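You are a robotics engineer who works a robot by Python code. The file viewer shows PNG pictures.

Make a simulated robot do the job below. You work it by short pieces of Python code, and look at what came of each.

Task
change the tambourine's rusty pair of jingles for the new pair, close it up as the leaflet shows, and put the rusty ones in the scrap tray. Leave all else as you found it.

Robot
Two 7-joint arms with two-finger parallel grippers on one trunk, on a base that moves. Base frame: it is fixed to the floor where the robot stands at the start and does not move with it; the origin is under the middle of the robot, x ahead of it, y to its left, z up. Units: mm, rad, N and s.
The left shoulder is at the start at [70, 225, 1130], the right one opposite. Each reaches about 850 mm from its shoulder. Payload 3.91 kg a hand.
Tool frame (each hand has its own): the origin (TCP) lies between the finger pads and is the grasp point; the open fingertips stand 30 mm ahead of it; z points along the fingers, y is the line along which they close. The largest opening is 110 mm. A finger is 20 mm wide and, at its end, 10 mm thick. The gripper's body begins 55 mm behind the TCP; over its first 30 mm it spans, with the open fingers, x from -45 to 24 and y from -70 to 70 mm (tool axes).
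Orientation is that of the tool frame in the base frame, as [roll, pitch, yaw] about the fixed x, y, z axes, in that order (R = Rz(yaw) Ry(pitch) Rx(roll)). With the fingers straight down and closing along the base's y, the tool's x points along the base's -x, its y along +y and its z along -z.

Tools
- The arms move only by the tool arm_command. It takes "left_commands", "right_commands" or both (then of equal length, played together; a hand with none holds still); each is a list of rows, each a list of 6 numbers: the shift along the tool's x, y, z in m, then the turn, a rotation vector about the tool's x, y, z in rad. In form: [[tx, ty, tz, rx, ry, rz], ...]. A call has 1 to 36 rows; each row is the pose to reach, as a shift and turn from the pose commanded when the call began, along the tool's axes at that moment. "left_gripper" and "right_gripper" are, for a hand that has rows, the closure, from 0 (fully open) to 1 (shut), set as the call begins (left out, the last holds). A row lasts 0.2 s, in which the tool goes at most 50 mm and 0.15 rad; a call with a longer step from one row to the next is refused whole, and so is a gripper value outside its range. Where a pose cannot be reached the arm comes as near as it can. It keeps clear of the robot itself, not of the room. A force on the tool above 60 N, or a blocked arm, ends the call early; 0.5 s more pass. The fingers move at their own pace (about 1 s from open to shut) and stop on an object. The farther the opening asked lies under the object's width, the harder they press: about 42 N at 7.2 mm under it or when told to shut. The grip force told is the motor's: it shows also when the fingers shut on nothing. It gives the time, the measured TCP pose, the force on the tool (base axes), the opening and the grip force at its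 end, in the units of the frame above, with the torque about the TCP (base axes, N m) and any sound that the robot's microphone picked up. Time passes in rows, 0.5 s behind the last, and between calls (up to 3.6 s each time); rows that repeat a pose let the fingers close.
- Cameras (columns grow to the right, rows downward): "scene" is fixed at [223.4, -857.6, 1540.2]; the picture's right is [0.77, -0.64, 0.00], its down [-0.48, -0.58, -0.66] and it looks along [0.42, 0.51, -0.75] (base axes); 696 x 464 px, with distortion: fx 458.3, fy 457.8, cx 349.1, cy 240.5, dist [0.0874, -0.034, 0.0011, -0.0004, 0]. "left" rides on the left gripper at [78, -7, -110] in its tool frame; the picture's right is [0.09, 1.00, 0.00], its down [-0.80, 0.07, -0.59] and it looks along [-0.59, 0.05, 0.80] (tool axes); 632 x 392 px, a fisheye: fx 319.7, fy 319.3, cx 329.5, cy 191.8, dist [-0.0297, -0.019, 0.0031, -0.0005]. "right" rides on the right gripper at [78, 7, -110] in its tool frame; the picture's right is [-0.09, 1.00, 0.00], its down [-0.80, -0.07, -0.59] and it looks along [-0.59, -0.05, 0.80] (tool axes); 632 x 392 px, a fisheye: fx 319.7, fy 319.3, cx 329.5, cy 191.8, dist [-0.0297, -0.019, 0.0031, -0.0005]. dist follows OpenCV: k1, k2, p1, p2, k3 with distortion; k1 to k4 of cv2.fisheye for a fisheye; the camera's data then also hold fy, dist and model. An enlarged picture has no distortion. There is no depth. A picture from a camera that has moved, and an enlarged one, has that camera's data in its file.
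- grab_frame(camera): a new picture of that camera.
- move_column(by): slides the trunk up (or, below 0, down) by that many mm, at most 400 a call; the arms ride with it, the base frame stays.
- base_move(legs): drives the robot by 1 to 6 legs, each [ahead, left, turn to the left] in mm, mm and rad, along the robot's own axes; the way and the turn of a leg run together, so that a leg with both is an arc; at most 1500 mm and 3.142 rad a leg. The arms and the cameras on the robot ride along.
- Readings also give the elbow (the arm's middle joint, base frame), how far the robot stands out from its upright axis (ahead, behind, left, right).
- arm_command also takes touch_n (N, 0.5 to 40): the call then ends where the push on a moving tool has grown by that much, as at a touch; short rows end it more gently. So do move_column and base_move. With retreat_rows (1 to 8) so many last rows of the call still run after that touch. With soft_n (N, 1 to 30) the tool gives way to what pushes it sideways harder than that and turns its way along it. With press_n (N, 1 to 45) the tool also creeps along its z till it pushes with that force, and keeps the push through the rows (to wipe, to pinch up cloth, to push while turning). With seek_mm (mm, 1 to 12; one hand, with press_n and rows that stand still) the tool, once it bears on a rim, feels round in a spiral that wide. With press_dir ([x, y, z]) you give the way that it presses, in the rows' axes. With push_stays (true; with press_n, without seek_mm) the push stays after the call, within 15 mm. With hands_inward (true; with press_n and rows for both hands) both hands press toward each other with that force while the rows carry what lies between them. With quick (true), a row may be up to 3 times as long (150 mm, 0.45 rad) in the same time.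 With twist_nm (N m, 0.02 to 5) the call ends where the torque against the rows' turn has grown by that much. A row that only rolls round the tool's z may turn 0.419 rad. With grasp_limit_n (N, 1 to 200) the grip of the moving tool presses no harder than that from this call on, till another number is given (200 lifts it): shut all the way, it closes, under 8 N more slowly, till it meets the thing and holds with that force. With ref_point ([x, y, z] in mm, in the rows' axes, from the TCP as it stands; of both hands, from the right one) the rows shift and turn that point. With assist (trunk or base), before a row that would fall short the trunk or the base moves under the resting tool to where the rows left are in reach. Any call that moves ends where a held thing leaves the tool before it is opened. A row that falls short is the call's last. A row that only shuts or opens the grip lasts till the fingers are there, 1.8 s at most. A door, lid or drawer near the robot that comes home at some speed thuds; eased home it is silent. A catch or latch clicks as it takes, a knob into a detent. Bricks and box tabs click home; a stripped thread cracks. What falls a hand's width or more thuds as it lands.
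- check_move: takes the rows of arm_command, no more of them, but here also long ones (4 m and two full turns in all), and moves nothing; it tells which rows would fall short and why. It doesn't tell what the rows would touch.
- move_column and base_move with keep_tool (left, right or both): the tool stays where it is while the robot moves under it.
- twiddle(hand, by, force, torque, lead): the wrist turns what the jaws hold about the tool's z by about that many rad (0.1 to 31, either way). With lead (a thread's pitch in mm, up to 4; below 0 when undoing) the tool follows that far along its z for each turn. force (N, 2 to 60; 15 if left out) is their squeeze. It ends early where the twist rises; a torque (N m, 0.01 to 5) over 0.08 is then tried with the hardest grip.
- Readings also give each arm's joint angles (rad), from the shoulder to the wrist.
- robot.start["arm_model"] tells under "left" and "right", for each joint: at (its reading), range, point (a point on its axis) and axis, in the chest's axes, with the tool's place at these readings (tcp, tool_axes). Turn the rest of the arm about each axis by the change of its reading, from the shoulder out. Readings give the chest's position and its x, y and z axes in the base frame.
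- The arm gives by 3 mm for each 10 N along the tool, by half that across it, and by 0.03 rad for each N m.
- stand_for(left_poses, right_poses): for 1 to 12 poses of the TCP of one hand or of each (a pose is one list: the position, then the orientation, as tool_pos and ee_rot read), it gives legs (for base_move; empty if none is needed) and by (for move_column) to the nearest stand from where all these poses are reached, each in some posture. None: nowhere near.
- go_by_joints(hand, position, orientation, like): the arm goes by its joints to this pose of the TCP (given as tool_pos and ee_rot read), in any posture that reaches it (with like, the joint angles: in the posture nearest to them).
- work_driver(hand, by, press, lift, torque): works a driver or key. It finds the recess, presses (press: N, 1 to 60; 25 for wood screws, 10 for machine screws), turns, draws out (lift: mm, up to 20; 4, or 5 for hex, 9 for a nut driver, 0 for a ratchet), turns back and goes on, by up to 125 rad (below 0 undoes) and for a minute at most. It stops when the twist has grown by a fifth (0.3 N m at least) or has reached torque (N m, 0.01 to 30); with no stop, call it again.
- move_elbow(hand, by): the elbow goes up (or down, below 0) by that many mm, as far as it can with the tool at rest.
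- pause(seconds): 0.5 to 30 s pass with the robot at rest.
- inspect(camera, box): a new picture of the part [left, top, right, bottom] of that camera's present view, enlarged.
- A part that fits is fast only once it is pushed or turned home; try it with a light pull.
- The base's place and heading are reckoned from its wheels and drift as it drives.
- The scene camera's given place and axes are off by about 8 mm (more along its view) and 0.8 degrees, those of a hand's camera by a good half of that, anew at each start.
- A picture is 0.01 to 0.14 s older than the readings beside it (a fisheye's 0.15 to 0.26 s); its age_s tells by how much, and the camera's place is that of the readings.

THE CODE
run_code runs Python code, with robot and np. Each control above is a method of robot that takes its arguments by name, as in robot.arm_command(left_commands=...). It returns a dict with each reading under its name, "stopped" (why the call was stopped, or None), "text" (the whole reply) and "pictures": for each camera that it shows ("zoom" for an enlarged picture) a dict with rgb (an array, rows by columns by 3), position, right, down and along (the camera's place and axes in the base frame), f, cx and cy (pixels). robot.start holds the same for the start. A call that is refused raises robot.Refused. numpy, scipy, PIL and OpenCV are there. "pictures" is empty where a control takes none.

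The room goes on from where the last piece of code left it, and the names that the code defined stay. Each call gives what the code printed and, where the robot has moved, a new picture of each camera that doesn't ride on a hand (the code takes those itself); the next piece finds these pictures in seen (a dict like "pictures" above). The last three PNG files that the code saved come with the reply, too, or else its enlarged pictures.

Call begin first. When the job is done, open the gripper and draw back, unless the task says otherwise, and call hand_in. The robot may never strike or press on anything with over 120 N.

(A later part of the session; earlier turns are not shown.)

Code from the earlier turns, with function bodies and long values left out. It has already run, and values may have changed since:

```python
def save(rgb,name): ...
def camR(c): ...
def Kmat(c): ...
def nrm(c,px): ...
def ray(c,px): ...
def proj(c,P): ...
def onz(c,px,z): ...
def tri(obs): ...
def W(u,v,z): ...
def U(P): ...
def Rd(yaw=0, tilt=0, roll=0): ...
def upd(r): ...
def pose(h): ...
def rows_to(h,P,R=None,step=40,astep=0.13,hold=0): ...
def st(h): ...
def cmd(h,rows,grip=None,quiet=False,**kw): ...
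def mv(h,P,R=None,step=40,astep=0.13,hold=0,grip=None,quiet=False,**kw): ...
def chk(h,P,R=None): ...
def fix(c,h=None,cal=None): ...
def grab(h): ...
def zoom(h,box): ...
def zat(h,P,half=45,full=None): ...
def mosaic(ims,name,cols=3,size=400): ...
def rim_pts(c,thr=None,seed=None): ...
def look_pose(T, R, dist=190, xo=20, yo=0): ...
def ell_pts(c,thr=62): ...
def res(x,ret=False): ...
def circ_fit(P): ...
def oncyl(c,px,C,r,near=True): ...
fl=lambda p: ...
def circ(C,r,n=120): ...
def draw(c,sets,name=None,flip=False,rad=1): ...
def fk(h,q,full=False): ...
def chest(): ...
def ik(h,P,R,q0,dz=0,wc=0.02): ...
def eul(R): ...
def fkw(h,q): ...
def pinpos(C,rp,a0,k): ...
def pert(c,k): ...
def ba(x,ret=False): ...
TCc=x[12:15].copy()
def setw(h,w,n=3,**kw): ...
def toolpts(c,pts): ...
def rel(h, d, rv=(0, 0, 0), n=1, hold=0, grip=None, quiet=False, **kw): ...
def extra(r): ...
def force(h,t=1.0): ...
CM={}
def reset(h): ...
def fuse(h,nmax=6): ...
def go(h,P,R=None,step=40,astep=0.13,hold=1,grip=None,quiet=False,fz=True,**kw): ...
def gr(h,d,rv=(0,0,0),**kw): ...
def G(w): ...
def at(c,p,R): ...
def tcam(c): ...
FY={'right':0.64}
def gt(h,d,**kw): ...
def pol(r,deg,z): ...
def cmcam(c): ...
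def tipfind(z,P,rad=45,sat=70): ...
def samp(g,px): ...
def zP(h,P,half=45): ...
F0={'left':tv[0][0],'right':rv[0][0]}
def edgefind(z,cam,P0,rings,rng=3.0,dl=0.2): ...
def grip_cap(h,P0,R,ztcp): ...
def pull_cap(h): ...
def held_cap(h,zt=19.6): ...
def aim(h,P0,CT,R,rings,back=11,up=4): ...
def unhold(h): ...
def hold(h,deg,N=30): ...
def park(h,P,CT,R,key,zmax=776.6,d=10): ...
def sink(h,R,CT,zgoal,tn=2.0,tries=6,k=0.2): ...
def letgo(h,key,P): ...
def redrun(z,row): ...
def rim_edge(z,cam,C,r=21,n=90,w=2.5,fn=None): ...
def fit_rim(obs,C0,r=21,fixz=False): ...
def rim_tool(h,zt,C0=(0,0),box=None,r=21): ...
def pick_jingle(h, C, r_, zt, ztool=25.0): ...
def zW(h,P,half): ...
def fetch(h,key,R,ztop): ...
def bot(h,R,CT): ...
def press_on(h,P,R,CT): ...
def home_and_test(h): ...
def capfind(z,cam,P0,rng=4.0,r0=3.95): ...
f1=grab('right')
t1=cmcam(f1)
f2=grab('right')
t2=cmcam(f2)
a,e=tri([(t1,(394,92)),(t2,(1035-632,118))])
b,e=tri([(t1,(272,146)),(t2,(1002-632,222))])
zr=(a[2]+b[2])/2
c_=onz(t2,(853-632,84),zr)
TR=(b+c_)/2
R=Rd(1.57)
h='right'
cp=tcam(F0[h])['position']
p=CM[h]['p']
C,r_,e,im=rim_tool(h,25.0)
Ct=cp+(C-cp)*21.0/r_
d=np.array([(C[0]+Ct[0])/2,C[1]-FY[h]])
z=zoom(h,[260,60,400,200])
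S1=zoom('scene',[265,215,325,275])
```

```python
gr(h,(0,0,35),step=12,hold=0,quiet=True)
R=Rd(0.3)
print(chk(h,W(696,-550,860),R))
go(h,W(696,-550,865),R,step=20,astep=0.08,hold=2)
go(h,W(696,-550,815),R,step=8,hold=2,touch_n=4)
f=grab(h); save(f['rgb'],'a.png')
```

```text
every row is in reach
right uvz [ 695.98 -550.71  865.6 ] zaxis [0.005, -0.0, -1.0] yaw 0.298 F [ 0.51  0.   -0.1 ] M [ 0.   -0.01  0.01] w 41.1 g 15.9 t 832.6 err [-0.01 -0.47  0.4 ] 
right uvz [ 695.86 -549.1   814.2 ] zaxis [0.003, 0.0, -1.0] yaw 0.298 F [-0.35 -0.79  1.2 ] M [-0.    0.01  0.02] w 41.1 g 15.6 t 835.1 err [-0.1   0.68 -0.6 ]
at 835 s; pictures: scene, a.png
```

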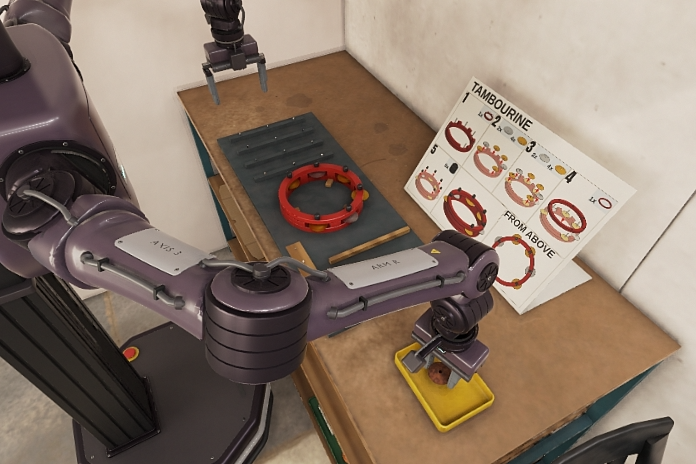

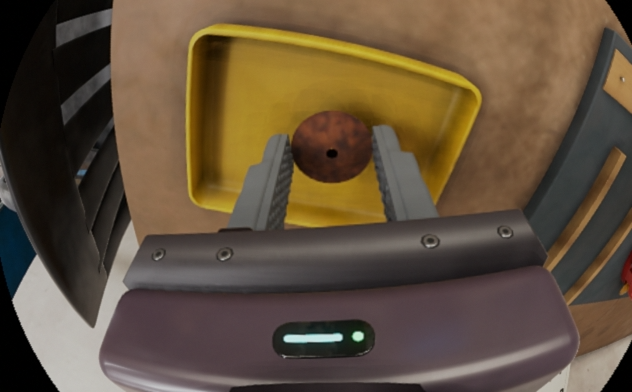

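```python
r=gr(h,(0,0,-28),step=1,touch_n=2.5,hold=0); print(force(h))
assert r['stopped'] and CM[h]['p'][2]<801
gr(h,(0,0,0.7),hold=0,quiet=True)
gt(h,(0,0,0),grip=G(56),hold=5)
gr(h,(0,0,20),step=5,hold=0,quiet=True); gr(h,(0,0,50),step=15,hold=2,quiet=True)
z=zP(h,W(696,-550,770),60)
go(h,W(600,-420,960),Rd(0.8),grip=0,hold=2)
S1=zoom('scene',[385,320,505,440]); mosaic([z,S1],'a.png',2,560)
```

```text
right uvz [ 697.1  -549.15  795.7 ] zaxis [0.003, 0.0, -1.0] yaw 0.298 F [ 1.57 -0.19  0.3 ] M [-0.05 -0.   -0.01] w 41.1 g 15.5 t 840.0 err [1.13 0.62 0.  ] STOP:stopped in row 22 (right hand): the force on the tool changed by as mu
[ 0.43 -0.12  0.4 ]
right uvz [ 696.02 -549.88  795.4 ] zaxis [0.003, 0.0, -1.0] yaw 0.297 F [ 0.02 -1.12 -0.2 ] M [0.   0.   0.01] w 56.0 g 0.0 t 843.1 err [ 0.07 -0.08 -0.68] 
right uvz [ 599.85 -418.77  959.8 ] zaxis [0.0, -0.002, -1.0] yaw 0.806 F [-0.84 -0.37 -0.3 ] M [-0.    0.05  0.03] w 110.2 g 0.0 t 847.4 err [-0.1   0.82 -0.13]
at 847 s; pictures: scene, a.png
```

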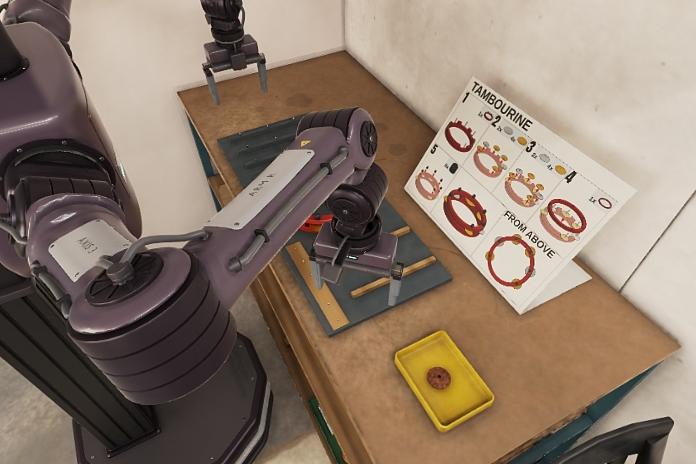

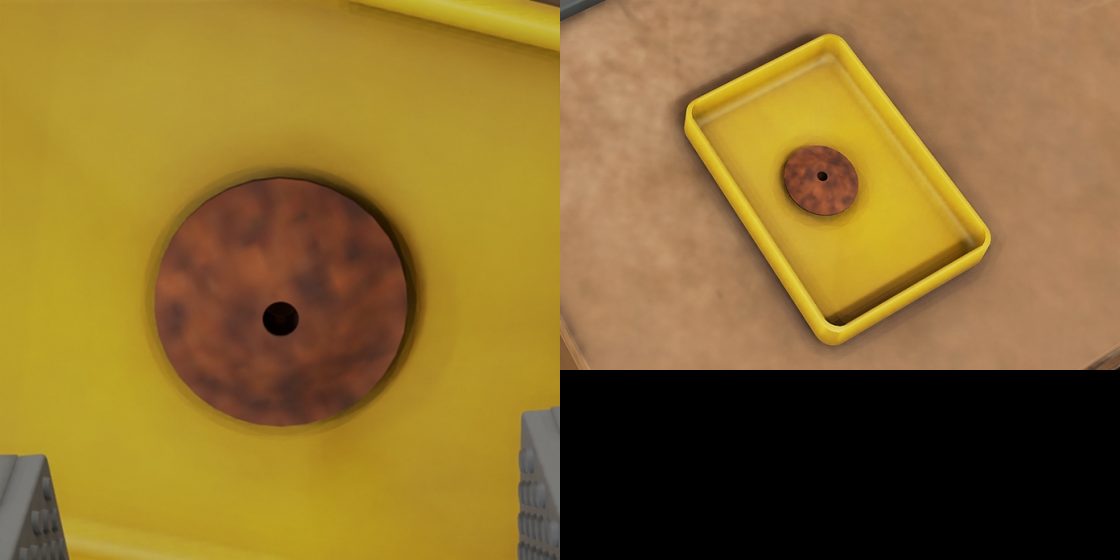

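```python
go('right',W(560,-520,960),Rd(0.6),hold=1,quiet=True)
go('left',W(700,-30,935),Rd(-1.57),grip=0,hold=3,quiet=True)
z=zP('left',TCc-[0,0,13],135); c=cmcam(z)
go('left',W(620,230,980),Rd(-1.2),hold=2)
S1=zoom('scene',[265,150,385,240]); save(z['rgb'],'a.png'); save(S1['rgb'],'b.png'); print(st('right'))
```

```text
far off [ 40.07 101.17  -0.1 ]
right uvz [ 600.07 -418.83  959.9 ] zaxis [0.002, 0.001, -1.0] yaw 0.801 F [-0.29 -0.06 -0.6 ] M [-0.01 -0.01  0.  ] w 110.2 g 0.0 t 847.7 err [ 40.07 101.17  -0.1 ] right hand out of reach, approached as far as the arm can: row 1 (row 1: joint 3, 5 at its end (1 is at the shoulder); short by 38.0 mm and 0.07 rad)
left uvz [618.17 229.79 980.2 ] zaxis [0.001, 0.0, -1.0] yaw -1.202 F [-0.39  0.43  0.1 ] M [ 0.03 -0.05  0.02] w 110.1 g 0.0 t 853.5 err [-1.22 -0.14  0.13] 
right uvz [ 599.81 -418.07  960.7 ] zaxis [0.002, 0.001, -1.0] yaw 0.801 F [-0.26  0.76 -0.6 ] M [-0.01 -0.02  0.01] w 110.2 g 0.1 t 853.5
at 854 s; pictures: scene, a.png, b.png
```

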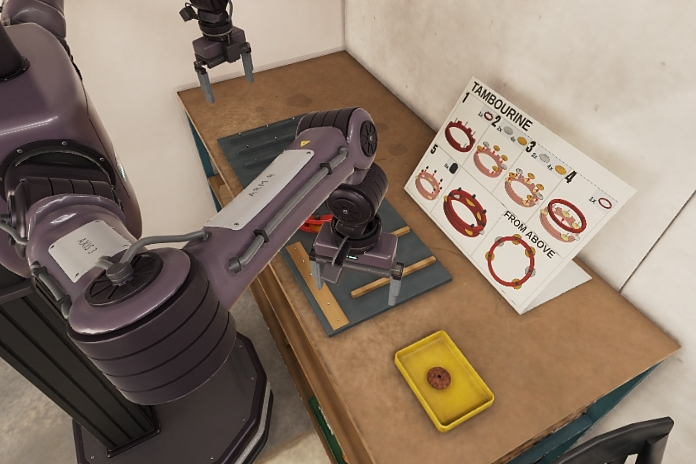

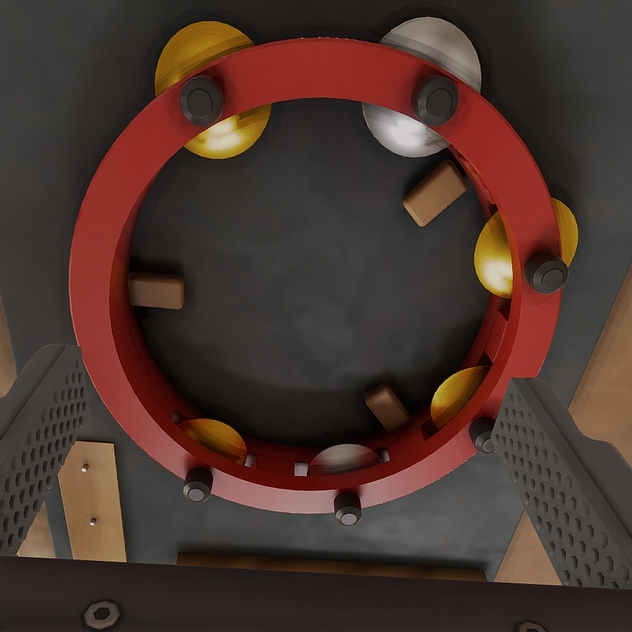

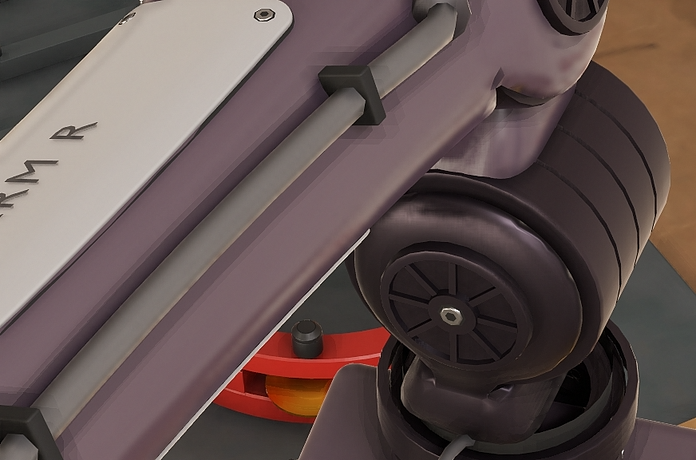

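Request:
hand_in()

```text
Handed in.
```

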